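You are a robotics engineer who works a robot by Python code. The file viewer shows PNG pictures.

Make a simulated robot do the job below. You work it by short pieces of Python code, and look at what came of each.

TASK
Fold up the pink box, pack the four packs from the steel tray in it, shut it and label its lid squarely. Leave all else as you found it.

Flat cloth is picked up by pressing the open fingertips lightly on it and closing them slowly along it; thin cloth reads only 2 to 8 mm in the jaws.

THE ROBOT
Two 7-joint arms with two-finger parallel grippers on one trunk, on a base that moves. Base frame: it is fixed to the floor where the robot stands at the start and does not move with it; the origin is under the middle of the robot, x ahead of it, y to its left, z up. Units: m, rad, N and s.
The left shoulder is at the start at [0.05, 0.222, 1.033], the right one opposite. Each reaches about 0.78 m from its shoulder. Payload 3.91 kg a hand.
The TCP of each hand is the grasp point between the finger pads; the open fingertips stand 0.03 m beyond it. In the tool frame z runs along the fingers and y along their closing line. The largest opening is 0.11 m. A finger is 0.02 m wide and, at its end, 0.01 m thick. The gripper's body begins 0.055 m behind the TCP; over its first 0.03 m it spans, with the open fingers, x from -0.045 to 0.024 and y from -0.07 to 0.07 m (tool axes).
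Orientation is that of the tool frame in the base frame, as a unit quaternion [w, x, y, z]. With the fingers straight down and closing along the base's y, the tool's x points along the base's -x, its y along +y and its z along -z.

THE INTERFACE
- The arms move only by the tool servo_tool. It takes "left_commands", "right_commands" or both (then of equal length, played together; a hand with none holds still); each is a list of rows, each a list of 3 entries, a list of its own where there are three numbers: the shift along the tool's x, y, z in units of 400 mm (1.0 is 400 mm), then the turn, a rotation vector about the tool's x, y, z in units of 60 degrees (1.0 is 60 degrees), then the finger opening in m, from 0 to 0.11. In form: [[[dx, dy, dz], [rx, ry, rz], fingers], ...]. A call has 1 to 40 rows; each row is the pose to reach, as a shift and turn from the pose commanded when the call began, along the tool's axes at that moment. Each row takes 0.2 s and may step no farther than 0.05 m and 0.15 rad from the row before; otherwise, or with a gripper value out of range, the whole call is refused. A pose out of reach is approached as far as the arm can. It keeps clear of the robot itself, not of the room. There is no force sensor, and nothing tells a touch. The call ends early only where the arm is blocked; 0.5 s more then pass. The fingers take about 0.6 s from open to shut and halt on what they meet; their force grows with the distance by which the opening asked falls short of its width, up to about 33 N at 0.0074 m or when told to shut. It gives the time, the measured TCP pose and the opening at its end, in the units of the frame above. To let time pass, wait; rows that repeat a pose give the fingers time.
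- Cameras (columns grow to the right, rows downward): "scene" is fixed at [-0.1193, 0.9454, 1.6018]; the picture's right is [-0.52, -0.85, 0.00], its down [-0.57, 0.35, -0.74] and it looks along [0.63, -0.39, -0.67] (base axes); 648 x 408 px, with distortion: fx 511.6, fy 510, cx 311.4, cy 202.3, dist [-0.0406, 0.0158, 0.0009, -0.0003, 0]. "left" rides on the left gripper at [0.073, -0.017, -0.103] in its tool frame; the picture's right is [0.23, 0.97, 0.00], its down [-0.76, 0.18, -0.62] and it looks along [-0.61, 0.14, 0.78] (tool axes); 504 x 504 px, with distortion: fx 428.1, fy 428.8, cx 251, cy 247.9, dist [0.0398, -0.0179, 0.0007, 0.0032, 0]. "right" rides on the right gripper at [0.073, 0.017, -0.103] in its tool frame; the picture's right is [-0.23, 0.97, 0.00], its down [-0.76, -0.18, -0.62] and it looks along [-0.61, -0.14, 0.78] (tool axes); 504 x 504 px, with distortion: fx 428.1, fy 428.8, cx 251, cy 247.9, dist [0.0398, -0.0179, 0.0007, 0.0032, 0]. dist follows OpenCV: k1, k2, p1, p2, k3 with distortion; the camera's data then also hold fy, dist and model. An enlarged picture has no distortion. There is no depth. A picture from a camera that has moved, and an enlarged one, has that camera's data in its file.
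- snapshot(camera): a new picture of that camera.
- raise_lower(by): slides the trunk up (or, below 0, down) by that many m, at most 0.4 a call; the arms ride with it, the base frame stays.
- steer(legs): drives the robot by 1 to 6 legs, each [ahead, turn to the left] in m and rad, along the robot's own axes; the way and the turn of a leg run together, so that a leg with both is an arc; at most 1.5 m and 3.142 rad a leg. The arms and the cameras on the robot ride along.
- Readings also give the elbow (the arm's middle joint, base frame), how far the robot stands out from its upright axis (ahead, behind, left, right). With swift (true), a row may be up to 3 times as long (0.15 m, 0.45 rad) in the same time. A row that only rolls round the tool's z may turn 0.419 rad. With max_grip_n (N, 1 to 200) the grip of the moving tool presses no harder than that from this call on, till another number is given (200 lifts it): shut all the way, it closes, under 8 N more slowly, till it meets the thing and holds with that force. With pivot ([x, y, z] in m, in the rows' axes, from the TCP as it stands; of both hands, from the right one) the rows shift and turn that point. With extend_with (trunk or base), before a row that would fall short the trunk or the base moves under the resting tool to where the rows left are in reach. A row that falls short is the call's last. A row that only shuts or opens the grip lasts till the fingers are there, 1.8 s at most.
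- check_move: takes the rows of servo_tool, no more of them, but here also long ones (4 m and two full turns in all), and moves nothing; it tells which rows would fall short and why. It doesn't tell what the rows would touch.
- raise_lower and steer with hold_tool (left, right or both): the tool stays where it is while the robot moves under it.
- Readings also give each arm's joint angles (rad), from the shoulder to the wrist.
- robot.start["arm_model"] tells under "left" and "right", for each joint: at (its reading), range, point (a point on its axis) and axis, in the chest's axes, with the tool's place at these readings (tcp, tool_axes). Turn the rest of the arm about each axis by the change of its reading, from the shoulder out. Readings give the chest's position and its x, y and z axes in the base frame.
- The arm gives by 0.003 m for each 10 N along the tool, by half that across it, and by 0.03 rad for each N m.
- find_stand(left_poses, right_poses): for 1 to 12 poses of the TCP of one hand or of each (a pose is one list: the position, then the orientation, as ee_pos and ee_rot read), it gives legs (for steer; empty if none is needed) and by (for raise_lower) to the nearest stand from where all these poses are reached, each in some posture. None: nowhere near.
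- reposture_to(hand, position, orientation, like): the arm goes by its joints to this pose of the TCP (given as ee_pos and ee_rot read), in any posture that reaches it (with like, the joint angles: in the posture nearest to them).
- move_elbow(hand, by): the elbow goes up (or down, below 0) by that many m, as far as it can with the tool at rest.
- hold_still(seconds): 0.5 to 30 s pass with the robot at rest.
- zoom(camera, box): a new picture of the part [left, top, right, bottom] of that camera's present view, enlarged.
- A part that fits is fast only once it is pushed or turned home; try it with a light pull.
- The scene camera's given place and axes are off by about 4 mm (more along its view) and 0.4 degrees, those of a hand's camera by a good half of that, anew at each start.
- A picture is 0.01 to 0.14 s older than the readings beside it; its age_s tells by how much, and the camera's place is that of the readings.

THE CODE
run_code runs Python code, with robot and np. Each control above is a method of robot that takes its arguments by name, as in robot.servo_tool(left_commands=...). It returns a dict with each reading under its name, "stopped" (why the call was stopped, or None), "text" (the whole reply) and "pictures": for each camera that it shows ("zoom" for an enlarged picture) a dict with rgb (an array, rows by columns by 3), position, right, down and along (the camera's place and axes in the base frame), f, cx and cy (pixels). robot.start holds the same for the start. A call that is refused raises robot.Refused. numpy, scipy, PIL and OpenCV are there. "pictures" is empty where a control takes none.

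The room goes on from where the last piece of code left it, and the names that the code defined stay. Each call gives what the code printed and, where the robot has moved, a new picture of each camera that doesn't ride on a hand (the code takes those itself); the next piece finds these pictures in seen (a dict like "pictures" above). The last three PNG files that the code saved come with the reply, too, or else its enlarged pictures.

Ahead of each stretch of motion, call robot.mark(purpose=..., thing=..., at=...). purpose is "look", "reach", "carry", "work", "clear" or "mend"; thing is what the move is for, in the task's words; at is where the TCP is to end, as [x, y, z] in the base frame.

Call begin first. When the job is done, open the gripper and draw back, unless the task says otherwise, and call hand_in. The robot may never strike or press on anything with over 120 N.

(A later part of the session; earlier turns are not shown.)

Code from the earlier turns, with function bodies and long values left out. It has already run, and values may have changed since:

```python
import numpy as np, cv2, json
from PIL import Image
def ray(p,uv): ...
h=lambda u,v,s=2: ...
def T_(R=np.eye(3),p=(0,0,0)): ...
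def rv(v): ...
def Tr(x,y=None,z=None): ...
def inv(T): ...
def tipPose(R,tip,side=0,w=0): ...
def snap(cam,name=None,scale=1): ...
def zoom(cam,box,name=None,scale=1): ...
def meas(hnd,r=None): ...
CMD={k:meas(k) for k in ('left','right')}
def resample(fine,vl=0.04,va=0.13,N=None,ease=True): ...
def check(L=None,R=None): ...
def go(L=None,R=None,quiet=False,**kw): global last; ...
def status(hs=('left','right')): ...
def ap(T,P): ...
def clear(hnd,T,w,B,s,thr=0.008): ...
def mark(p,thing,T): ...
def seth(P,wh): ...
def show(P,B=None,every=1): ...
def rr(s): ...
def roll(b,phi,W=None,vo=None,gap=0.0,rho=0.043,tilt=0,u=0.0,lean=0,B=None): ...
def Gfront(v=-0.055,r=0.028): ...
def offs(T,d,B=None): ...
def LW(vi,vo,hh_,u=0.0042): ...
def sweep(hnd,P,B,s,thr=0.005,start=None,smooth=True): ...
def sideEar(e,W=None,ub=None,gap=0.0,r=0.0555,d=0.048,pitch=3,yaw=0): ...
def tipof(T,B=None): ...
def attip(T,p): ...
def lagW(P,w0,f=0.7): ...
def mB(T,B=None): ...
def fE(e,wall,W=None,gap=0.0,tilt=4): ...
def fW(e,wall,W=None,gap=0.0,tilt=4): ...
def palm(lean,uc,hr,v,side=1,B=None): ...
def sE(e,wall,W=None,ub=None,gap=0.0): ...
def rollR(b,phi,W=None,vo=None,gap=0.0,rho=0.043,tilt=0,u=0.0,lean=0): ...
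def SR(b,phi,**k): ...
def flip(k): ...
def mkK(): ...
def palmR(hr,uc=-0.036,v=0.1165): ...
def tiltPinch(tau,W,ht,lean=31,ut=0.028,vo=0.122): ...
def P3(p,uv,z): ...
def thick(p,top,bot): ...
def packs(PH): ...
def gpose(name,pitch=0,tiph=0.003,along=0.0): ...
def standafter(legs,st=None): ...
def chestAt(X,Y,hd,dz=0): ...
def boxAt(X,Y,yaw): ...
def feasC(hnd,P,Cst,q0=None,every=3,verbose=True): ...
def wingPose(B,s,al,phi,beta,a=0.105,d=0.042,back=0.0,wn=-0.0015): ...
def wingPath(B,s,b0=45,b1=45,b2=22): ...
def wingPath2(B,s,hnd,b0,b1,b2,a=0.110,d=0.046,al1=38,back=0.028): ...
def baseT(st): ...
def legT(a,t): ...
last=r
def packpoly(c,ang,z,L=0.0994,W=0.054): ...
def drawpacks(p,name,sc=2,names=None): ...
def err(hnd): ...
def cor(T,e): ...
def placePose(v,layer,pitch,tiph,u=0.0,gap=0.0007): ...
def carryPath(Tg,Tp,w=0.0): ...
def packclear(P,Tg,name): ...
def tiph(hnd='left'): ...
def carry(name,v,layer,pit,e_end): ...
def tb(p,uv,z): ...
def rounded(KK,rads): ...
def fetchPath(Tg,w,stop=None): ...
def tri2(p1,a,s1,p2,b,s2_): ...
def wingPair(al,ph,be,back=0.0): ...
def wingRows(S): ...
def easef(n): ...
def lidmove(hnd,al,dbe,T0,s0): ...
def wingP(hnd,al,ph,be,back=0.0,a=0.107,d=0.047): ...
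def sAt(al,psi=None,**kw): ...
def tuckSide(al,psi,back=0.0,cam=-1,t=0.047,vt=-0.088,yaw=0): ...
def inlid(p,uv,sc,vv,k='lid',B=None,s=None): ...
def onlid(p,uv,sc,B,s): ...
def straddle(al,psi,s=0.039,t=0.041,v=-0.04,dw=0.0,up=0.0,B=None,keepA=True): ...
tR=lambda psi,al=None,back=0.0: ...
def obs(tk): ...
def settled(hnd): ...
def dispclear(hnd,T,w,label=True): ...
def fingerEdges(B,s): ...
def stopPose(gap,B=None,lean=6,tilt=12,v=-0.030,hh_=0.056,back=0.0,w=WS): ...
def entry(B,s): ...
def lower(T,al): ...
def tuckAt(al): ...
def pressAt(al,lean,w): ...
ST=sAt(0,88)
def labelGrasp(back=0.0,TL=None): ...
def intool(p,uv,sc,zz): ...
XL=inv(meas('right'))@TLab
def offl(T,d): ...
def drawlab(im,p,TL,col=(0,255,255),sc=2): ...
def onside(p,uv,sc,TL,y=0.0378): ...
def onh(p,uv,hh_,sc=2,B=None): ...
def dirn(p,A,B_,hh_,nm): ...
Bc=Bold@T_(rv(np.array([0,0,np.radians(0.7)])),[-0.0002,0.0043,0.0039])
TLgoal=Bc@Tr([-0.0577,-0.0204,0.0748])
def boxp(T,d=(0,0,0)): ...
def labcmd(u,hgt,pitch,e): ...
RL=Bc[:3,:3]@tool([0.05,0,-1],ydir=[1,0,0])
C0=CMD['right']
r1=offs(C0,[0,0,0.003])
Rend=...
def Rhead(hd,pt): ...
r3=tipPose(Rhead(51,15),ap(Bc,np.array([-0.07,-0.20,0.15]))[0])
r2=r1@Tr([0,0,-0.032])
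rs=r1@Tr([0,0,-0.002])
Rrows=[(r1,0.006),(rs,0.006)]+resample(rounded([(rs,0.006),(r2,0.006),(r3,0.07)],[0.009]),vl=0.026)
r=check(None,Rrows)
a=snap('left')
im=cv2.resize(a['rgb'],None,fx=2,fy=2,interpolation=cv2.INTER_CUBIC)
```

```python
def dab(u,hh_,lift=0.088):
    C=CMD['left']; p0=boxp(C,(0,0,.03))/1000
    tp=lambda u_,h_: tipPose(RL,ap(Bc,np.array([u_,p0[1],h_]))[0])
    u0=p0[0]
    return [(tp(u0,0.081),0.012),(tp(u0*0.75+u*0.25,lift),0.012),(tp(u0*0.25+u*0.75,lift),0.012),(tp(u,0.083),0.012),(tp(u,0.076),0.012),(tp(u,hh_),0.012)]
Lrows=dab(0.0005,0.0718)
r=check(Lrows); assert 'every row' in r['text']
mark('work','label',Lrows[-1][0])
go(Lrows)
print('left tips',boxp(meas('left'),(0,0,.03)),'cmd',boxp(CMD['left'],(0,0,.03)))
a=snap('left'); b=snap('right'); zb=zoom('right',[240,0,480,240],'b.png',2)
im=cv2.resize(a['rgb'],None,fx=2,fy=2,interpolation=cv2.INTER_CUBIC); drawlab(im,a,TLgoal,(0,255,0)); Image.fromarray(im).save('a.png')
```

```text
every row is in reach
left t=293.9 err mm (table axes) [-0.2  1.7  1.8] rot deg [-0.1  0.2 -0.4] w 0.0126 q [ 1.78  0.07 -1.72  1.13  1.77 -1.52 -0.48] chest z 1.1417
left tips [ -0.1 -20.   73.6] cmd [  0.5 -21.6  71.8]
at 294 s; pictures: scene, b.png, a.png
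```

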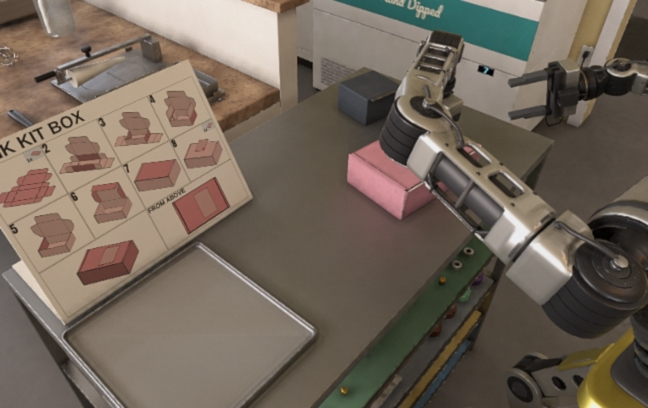

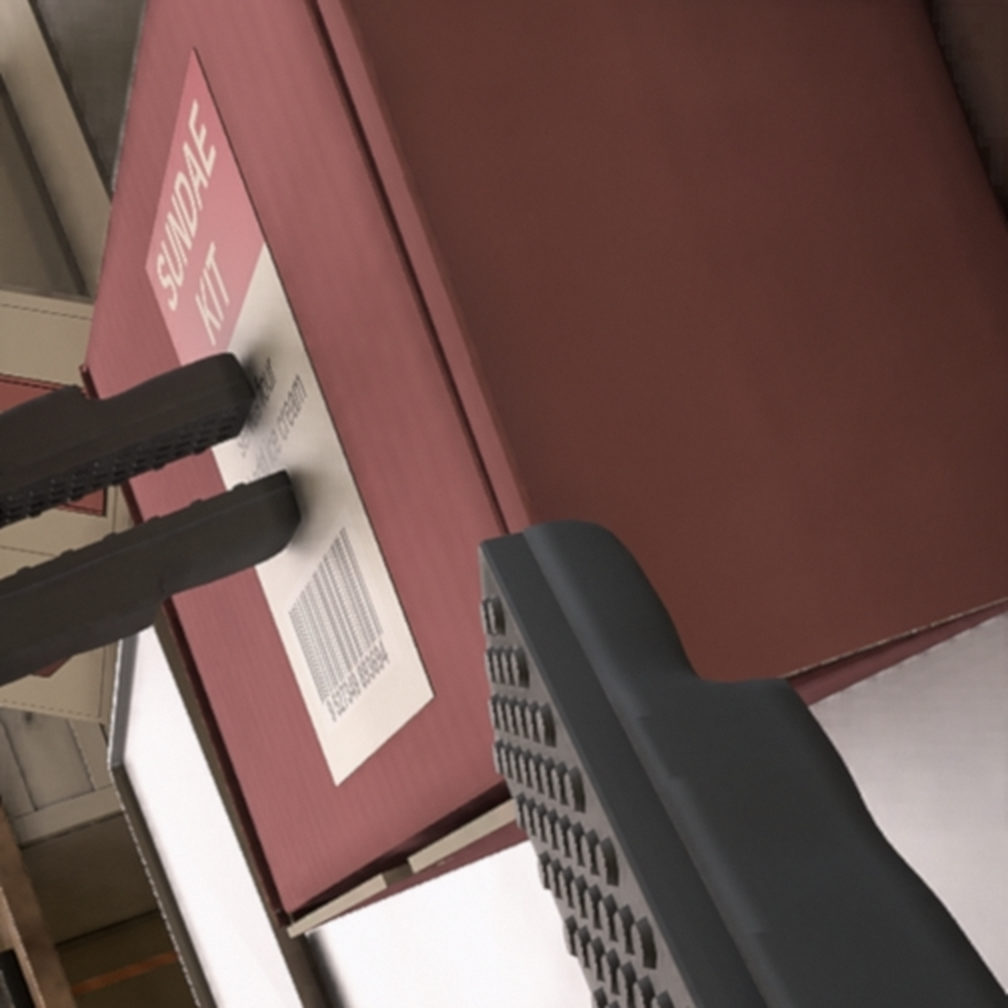

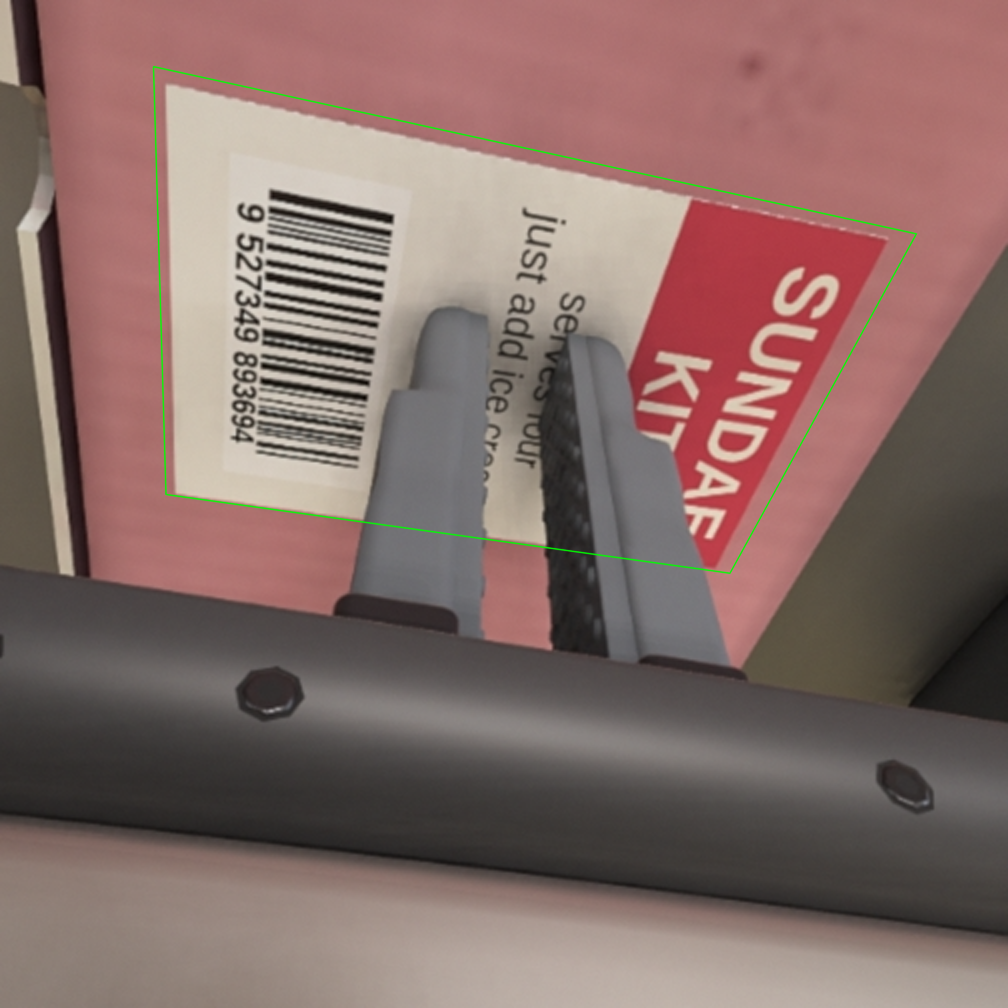

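```python
Lrows=dab(-0.038,0.0708)
r=check(Lrows); assert 'every row' in r['text']
mark('work','label',Lrows[-1][0])
go(Lrows)
print('left tips',boxp(meas('left'),(0,0,.03)),'cmd',boxp(CMD['left'],(0,0,.03)))
a=snap('left'); b=snap('right'); zb=zoom('right',[240,0,480,240],'b.png',2)
im=cv2.resize(a['rgb'],None,fx=2,fy=2,interpolation=cv2.INTER_CUBIC); drawlab(im,a,TLgoal,(0,255,0)); Image.fromarray(im).save('a.png')
```

```text
every row is in reach
left t=295.4 err mm (table axes) [0.6 1.8 0.3] rot deg [-0.1  0.3 -0.4] w 0.0127 q [ 1.8   0.13 -1.72  1.34  1.77 -1.49 -0.33] chest z 1.1435
left tips [-37.8 -19.9  71.1] cmd [-38.  -21.6  70.8]
at 295 s; pictures: scene, b.png, a.png
```

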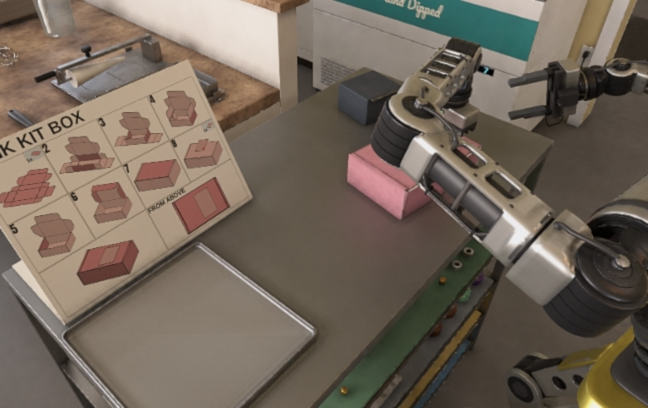

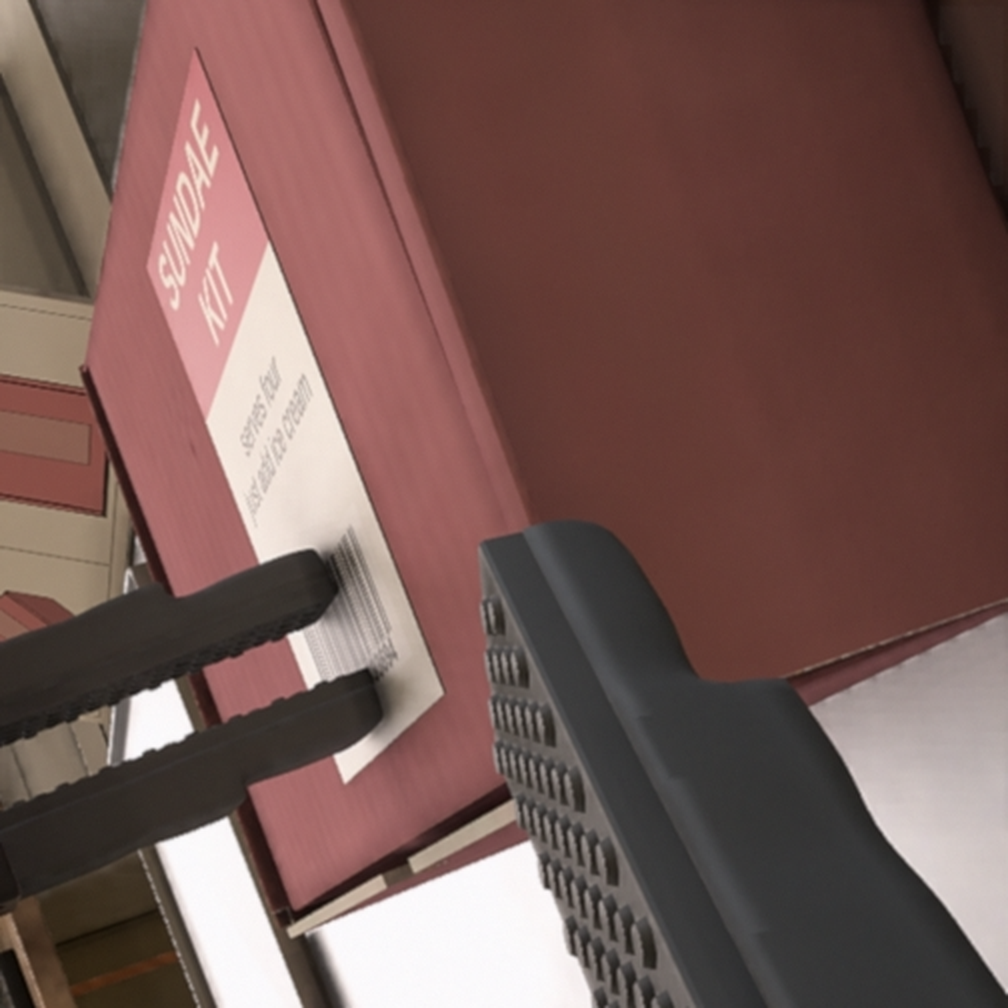

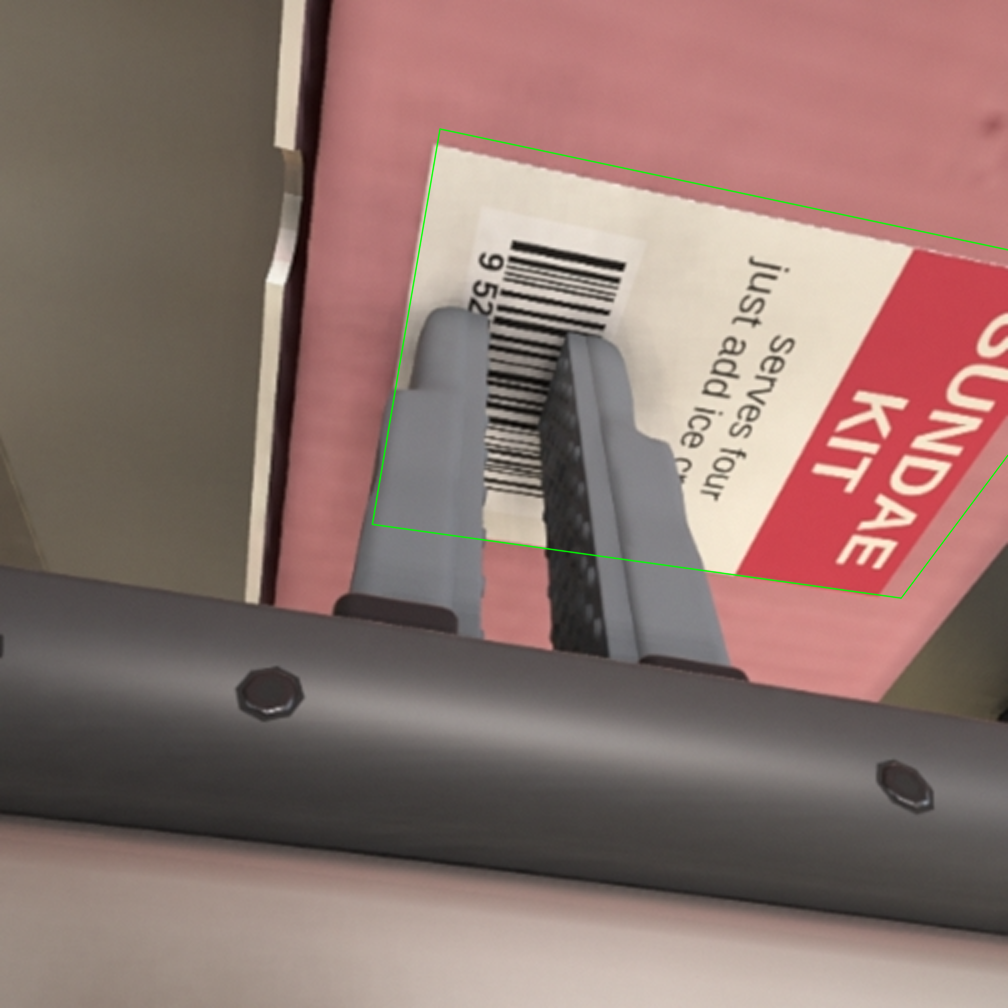

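```python
Lp=offs(CMD['left'],[0,0,-0.0022])
mark('work','label',Lp)
go([(Lp,0.012)])
print('left tips',boxp(meas('left'),(0,0,.03)),'cmd',boxp(CMD['left'],(0,0,.03)))
b=snap('right'); zb=zoom('right',[240,0,480,240],'b.png',2)
```

```text
left t=295.8 err mm (table axes) [0.5 2.6 2.4] rot deg [-0.1  0.3 -0.4] w 0.0126 q [ 1.79  0.13 -1.72  1.34  1.77 -1.49 -0.33] chest z 1.1435
left tips [-38. -19.  71.] cmd [-38.  -21.6  68.6]
at 296 s; pictures: scene, b.png
```

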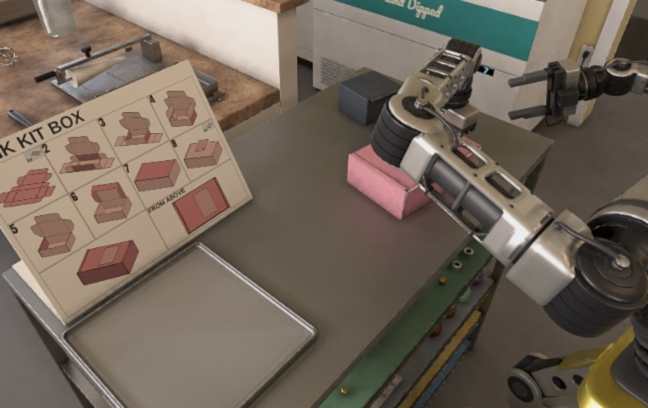

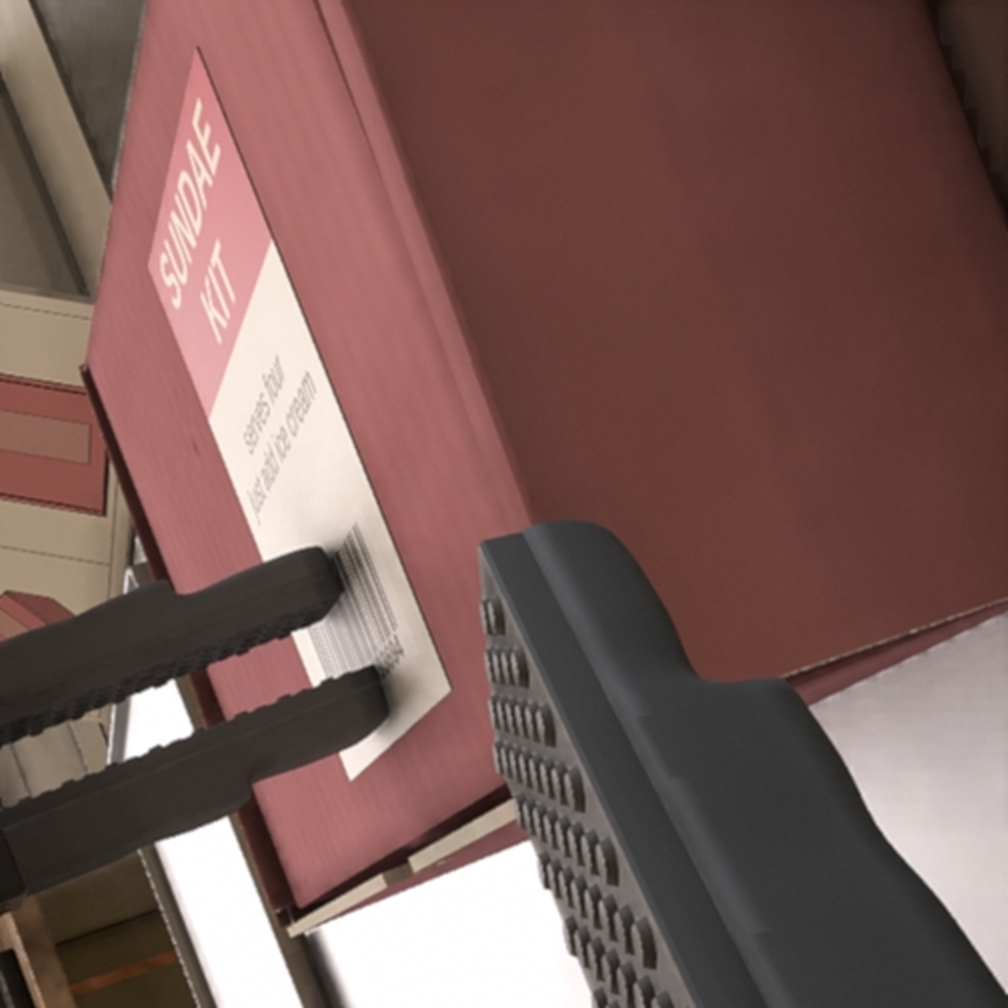

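```python
C0=CMD['left']; l1=offs(C0,[0,0,0.03])
l2=tipPose(RL,ap(Bc,np.array([-0.025,0.085,0.225]))[0])
Lrows=resample(rounded([(C0,0.012),(l1,0.012),(l2,0.07)],[0.015]),vl=0.032)
for T,w in Lrows: print(boxp(T,(0,0,.03)),round(w,3))
r=check(Lrows); assert 'every row' in r['text']
mark('clear','label',l2)
go(Lrows)
a=snap('left','a.png',2); b=snap('right'); zb=zoom('right',[240,0,480,240],'b.png',2)
c=snap('scene'); zc=zoom('scene',[320,100,500,230],'c.png',2)
```

```text
[-38.  -21.6  82.5] 0.012
[-37.  -13.2 108.4] 0.017
[-34.8   4.6 129.6] 0.026
[-32.6  22.5 150.8] 0.036
[-30.4  40.3 172. ] 0.046
[-28.3  58.2 193.2] 0.055
[-26.1  76.1 214.4] 0.065
[-25.  85. 225.] 0.07
every row is in reach
left t=297.9 err mm (table axes) [1.3 3.8 0.3] rot deg [-0.3  0.3 -0.3] w 0.0706 q [ 2.06  0.37 -1.62  1.31  1.94 -1.78 -0.55] chest z 1.1406
at 298 s; pictures: scene, a.png, b.png, c.png
```

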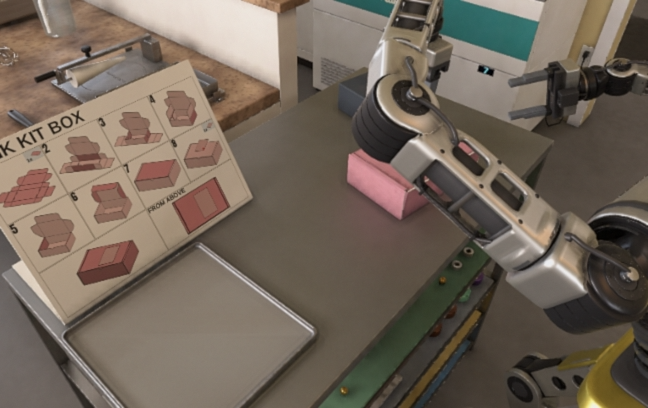

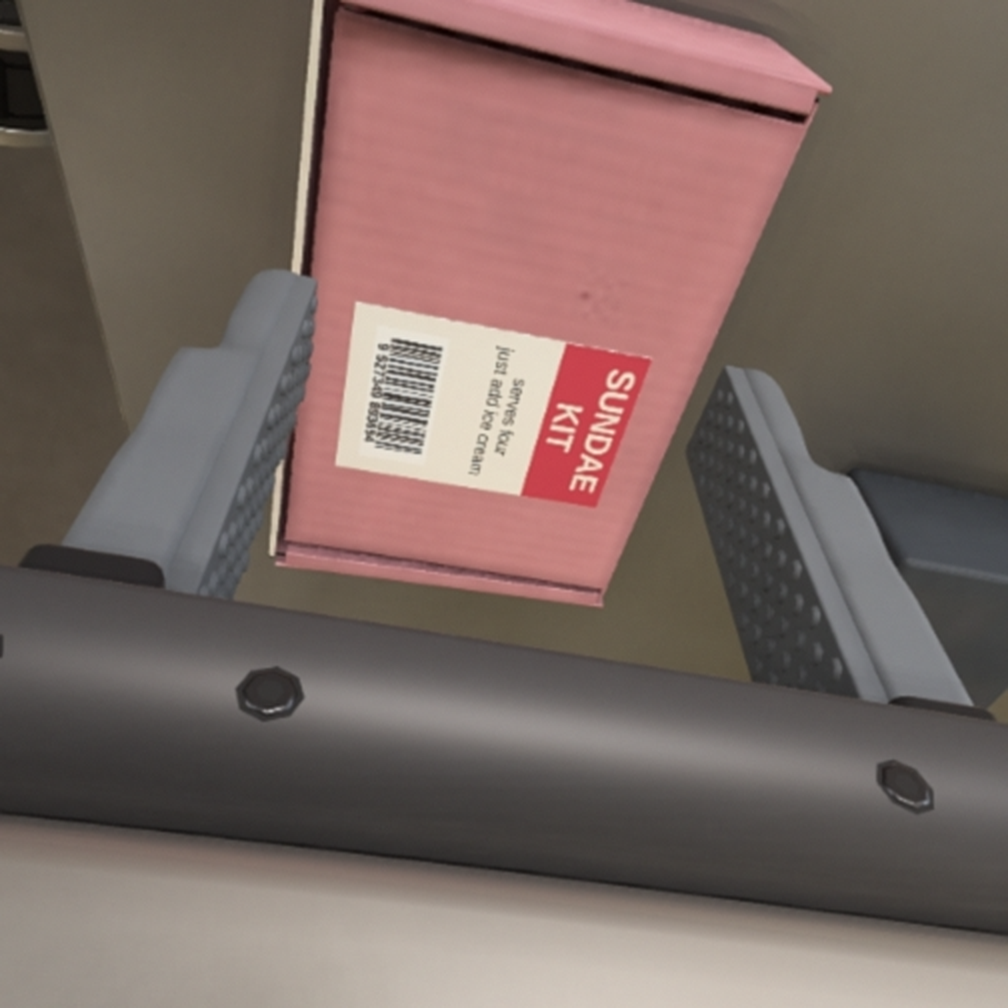

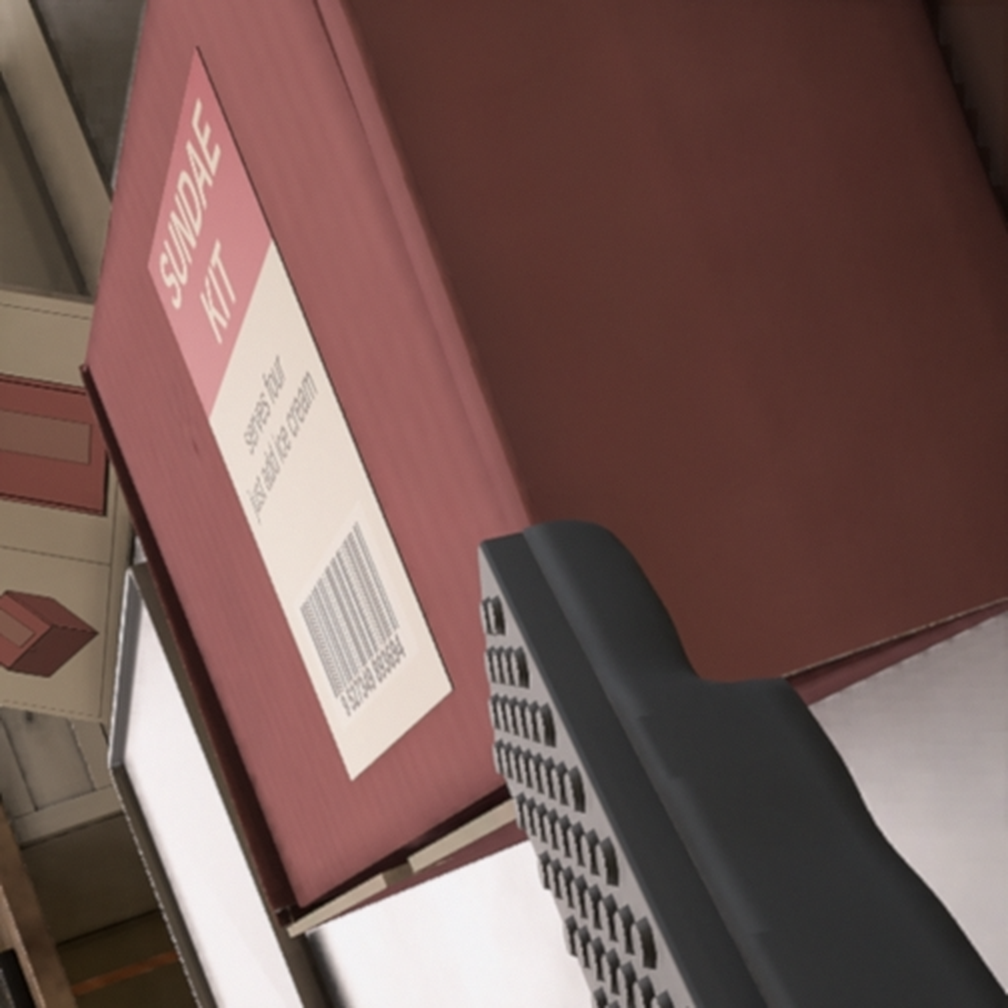

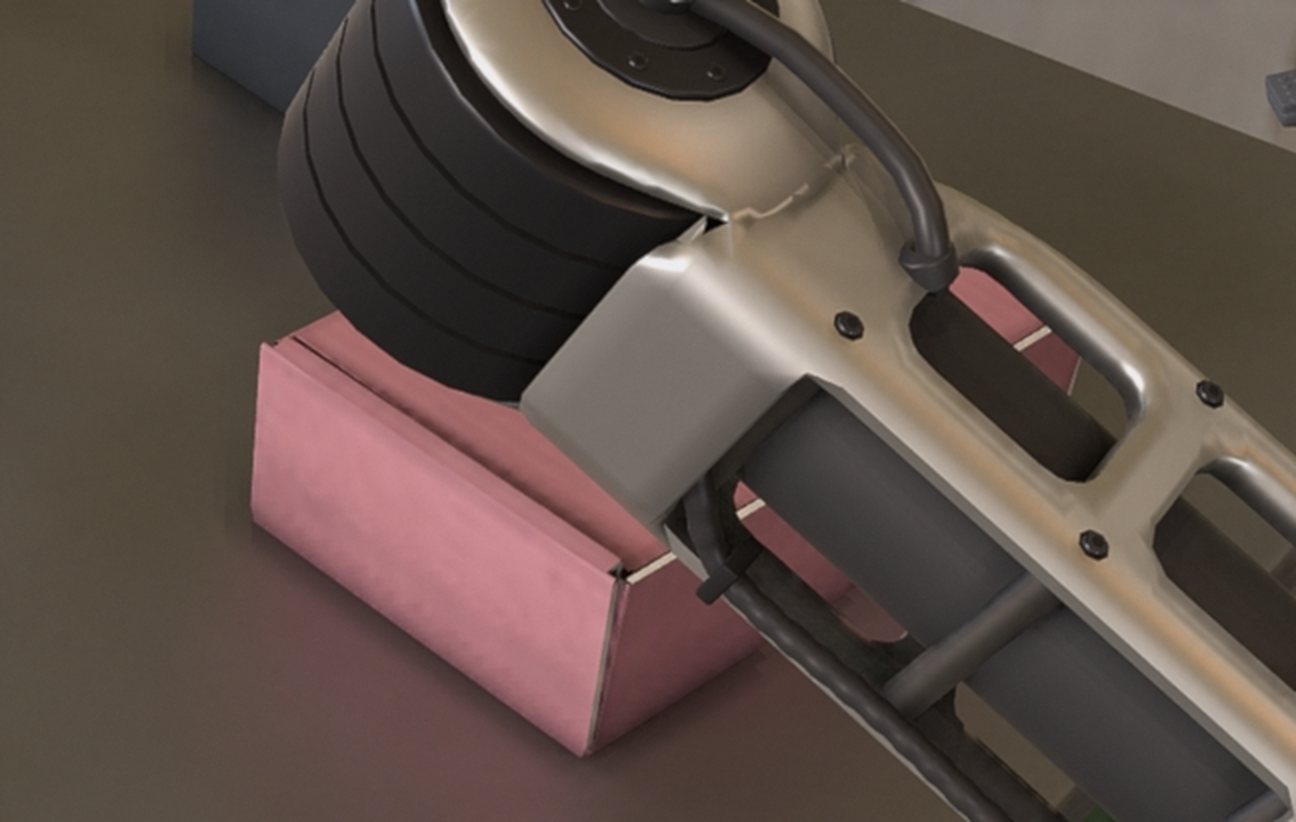

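```python
zf=zoom('left',[120,0,430,310],'zf.png',2)
def onlid(p,uv):
    F=Bc@T_(rv(np.array([0,np.radians(-1.7),0])),[0.076,0,0.0743]); o,v=ray(p,h(*uv,2)); o=ap(inv(F),o)[0]; v=F[:3,:3].T@v
    return ((o-v*o[2]/v[2])*1000)[:2]+[76,0]
pts={'NL':(356,302),'FL':(651,358),'FR':(595,506),'NR':(336,465),'lidFL':(338,8),'lidBL':(806,122),'lidBR':(601,594),'lidFR':(287,541)}
Q={k:onlid(a,v) for k,v in pts.items()}
for k in Q: print(k,Q[k].round(1))
an=lambda A,B_:(np.degrees(np.arctan2(*(Q[B_]-Q[A])[::-1]))+45)%90-45
print('label edges',[round(an(*e),2) for e in (('NL','FL'),('NR','FR'),('NL','NR'),('FL','FR'))],'lid edges',[round(an(*e),2) for e in (('lidFL','lidBL'),('lidFR','lidBR'),('lidFL','lidFR'),('lidBL','lidBR'))])
print('label centre rel. lid centre',(np.mean([Q[k] for k in ('NL','FL','FR','NR')],0)-np.mean([Q[k] for k in ('lidFL','lidBL','lidBR','lidFR')],0)).round(1))
s0=robot.start['pictures']['scene']['rgb']
Image.fromarray(np.vstack([s0,c['rgb']])).resize((972,1224),Image.LANCZOS).save('cmp.png')
zk=zoom('scene',[130,110,270,250],'card.png',2)
```

```text
NL [-58.3  14.8]
FL [53.3 15.5]
FR [ 53.4 -58.8]
NR [-58.  -60.1]
lidFL [-73.9 105.8]
lidBL [ 73.  105.8]
lidBR [  71.6 -110.1]
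lidFR [ -75. -107.]
label edges [np.float64(0.36), np.float64(0.67), np.float64(0.21), np.float64(0.13)] lid edges [np.float64(-0.01), np.float64(-1.2), np.float64(-0.32), np.float64(-0.37)]
label centre rel. lid centre [ -1.3 -20.8]
at 298 s; pictures: zf.png, cmp.png, card.png
```

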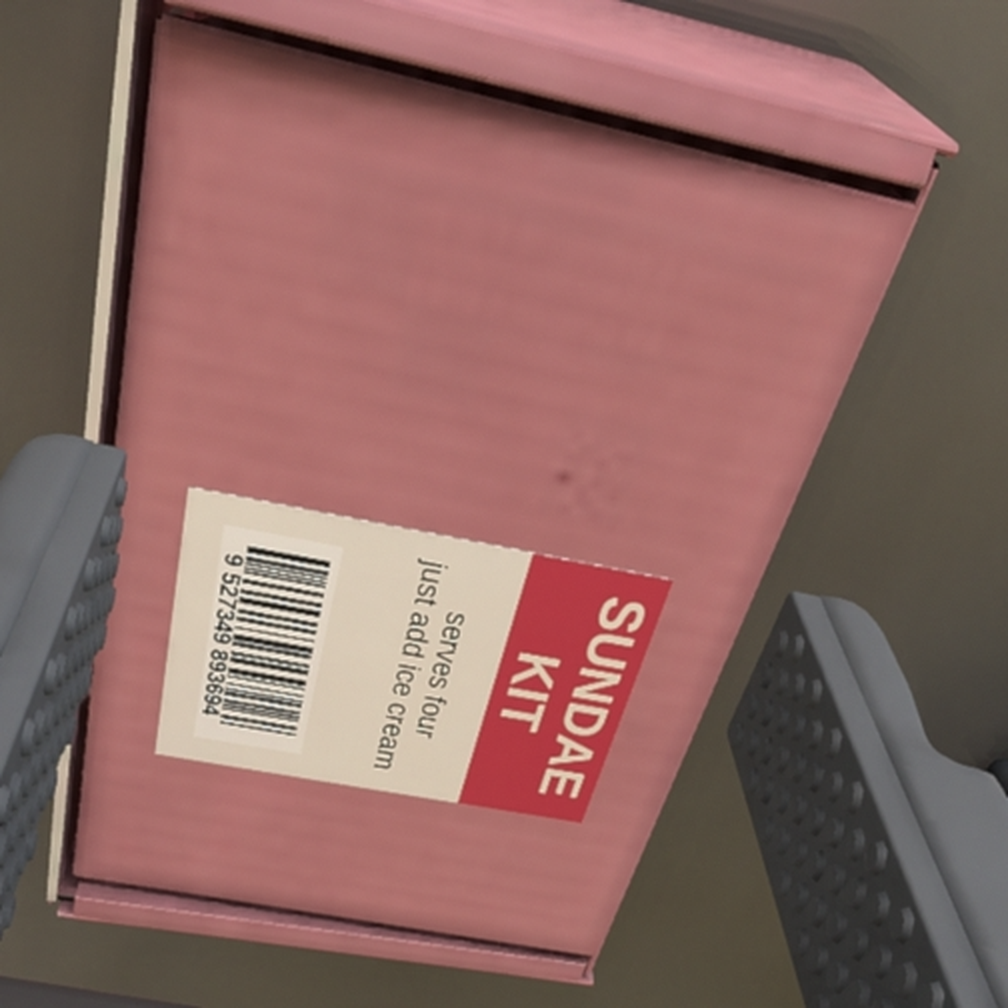

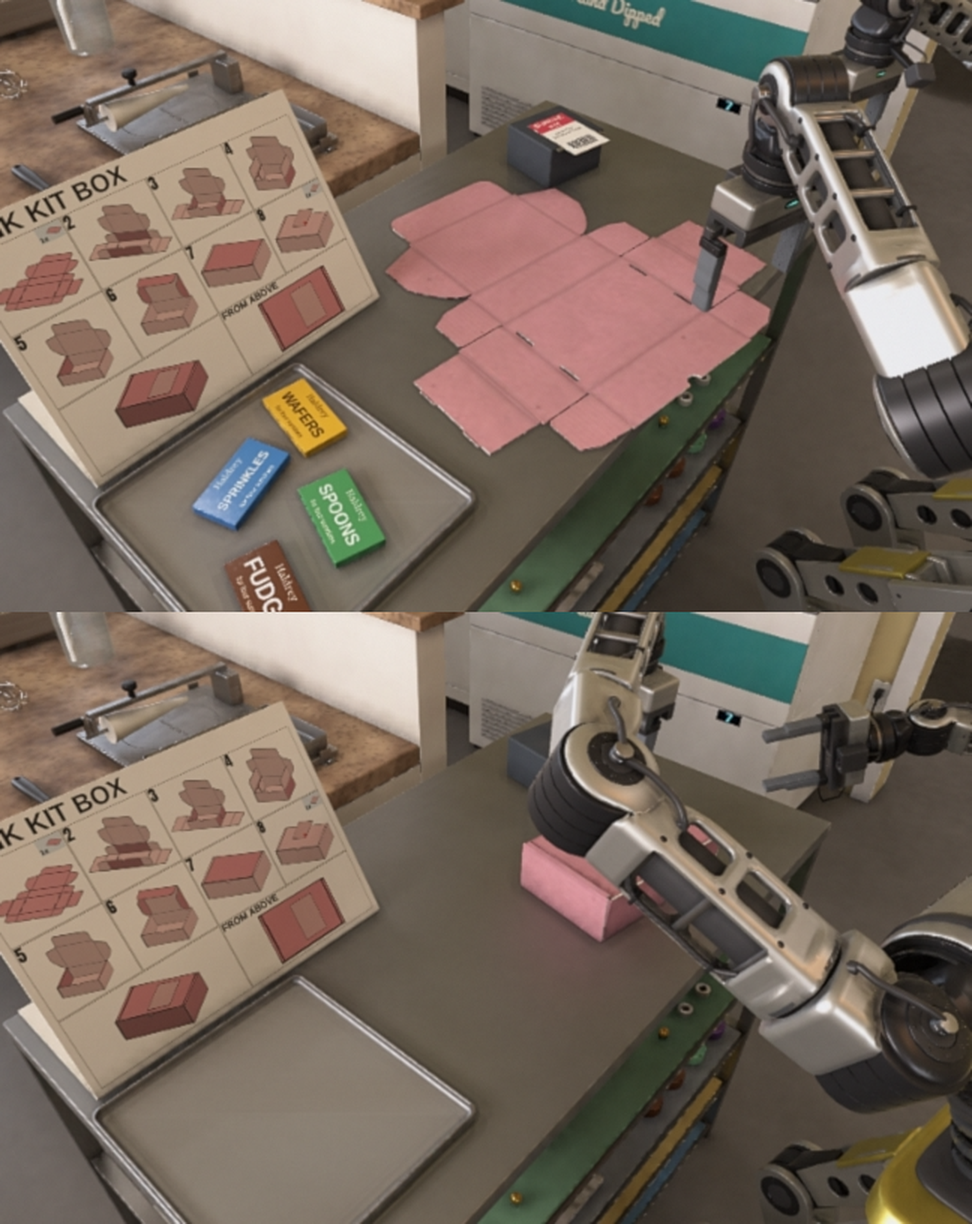

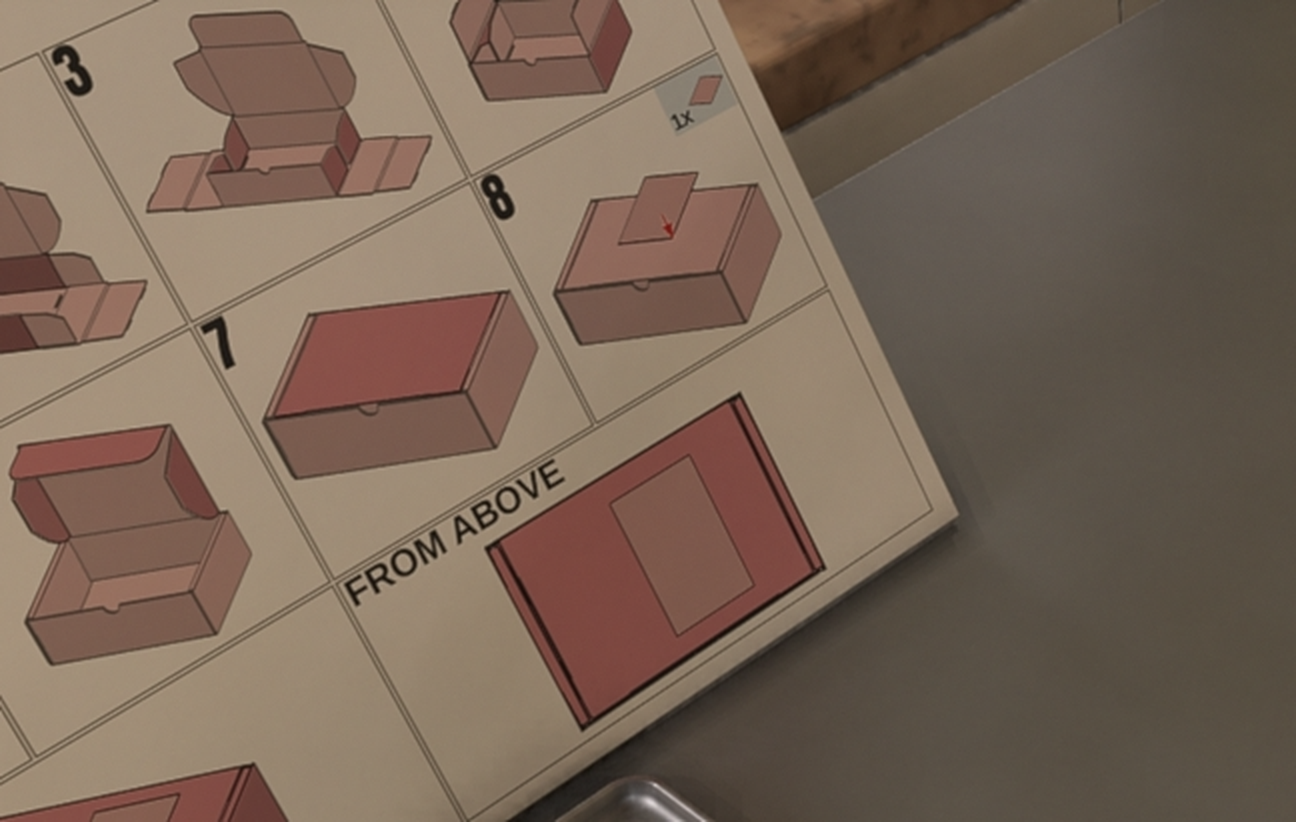

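Request:
hand_in()

```text
Handed in.
```

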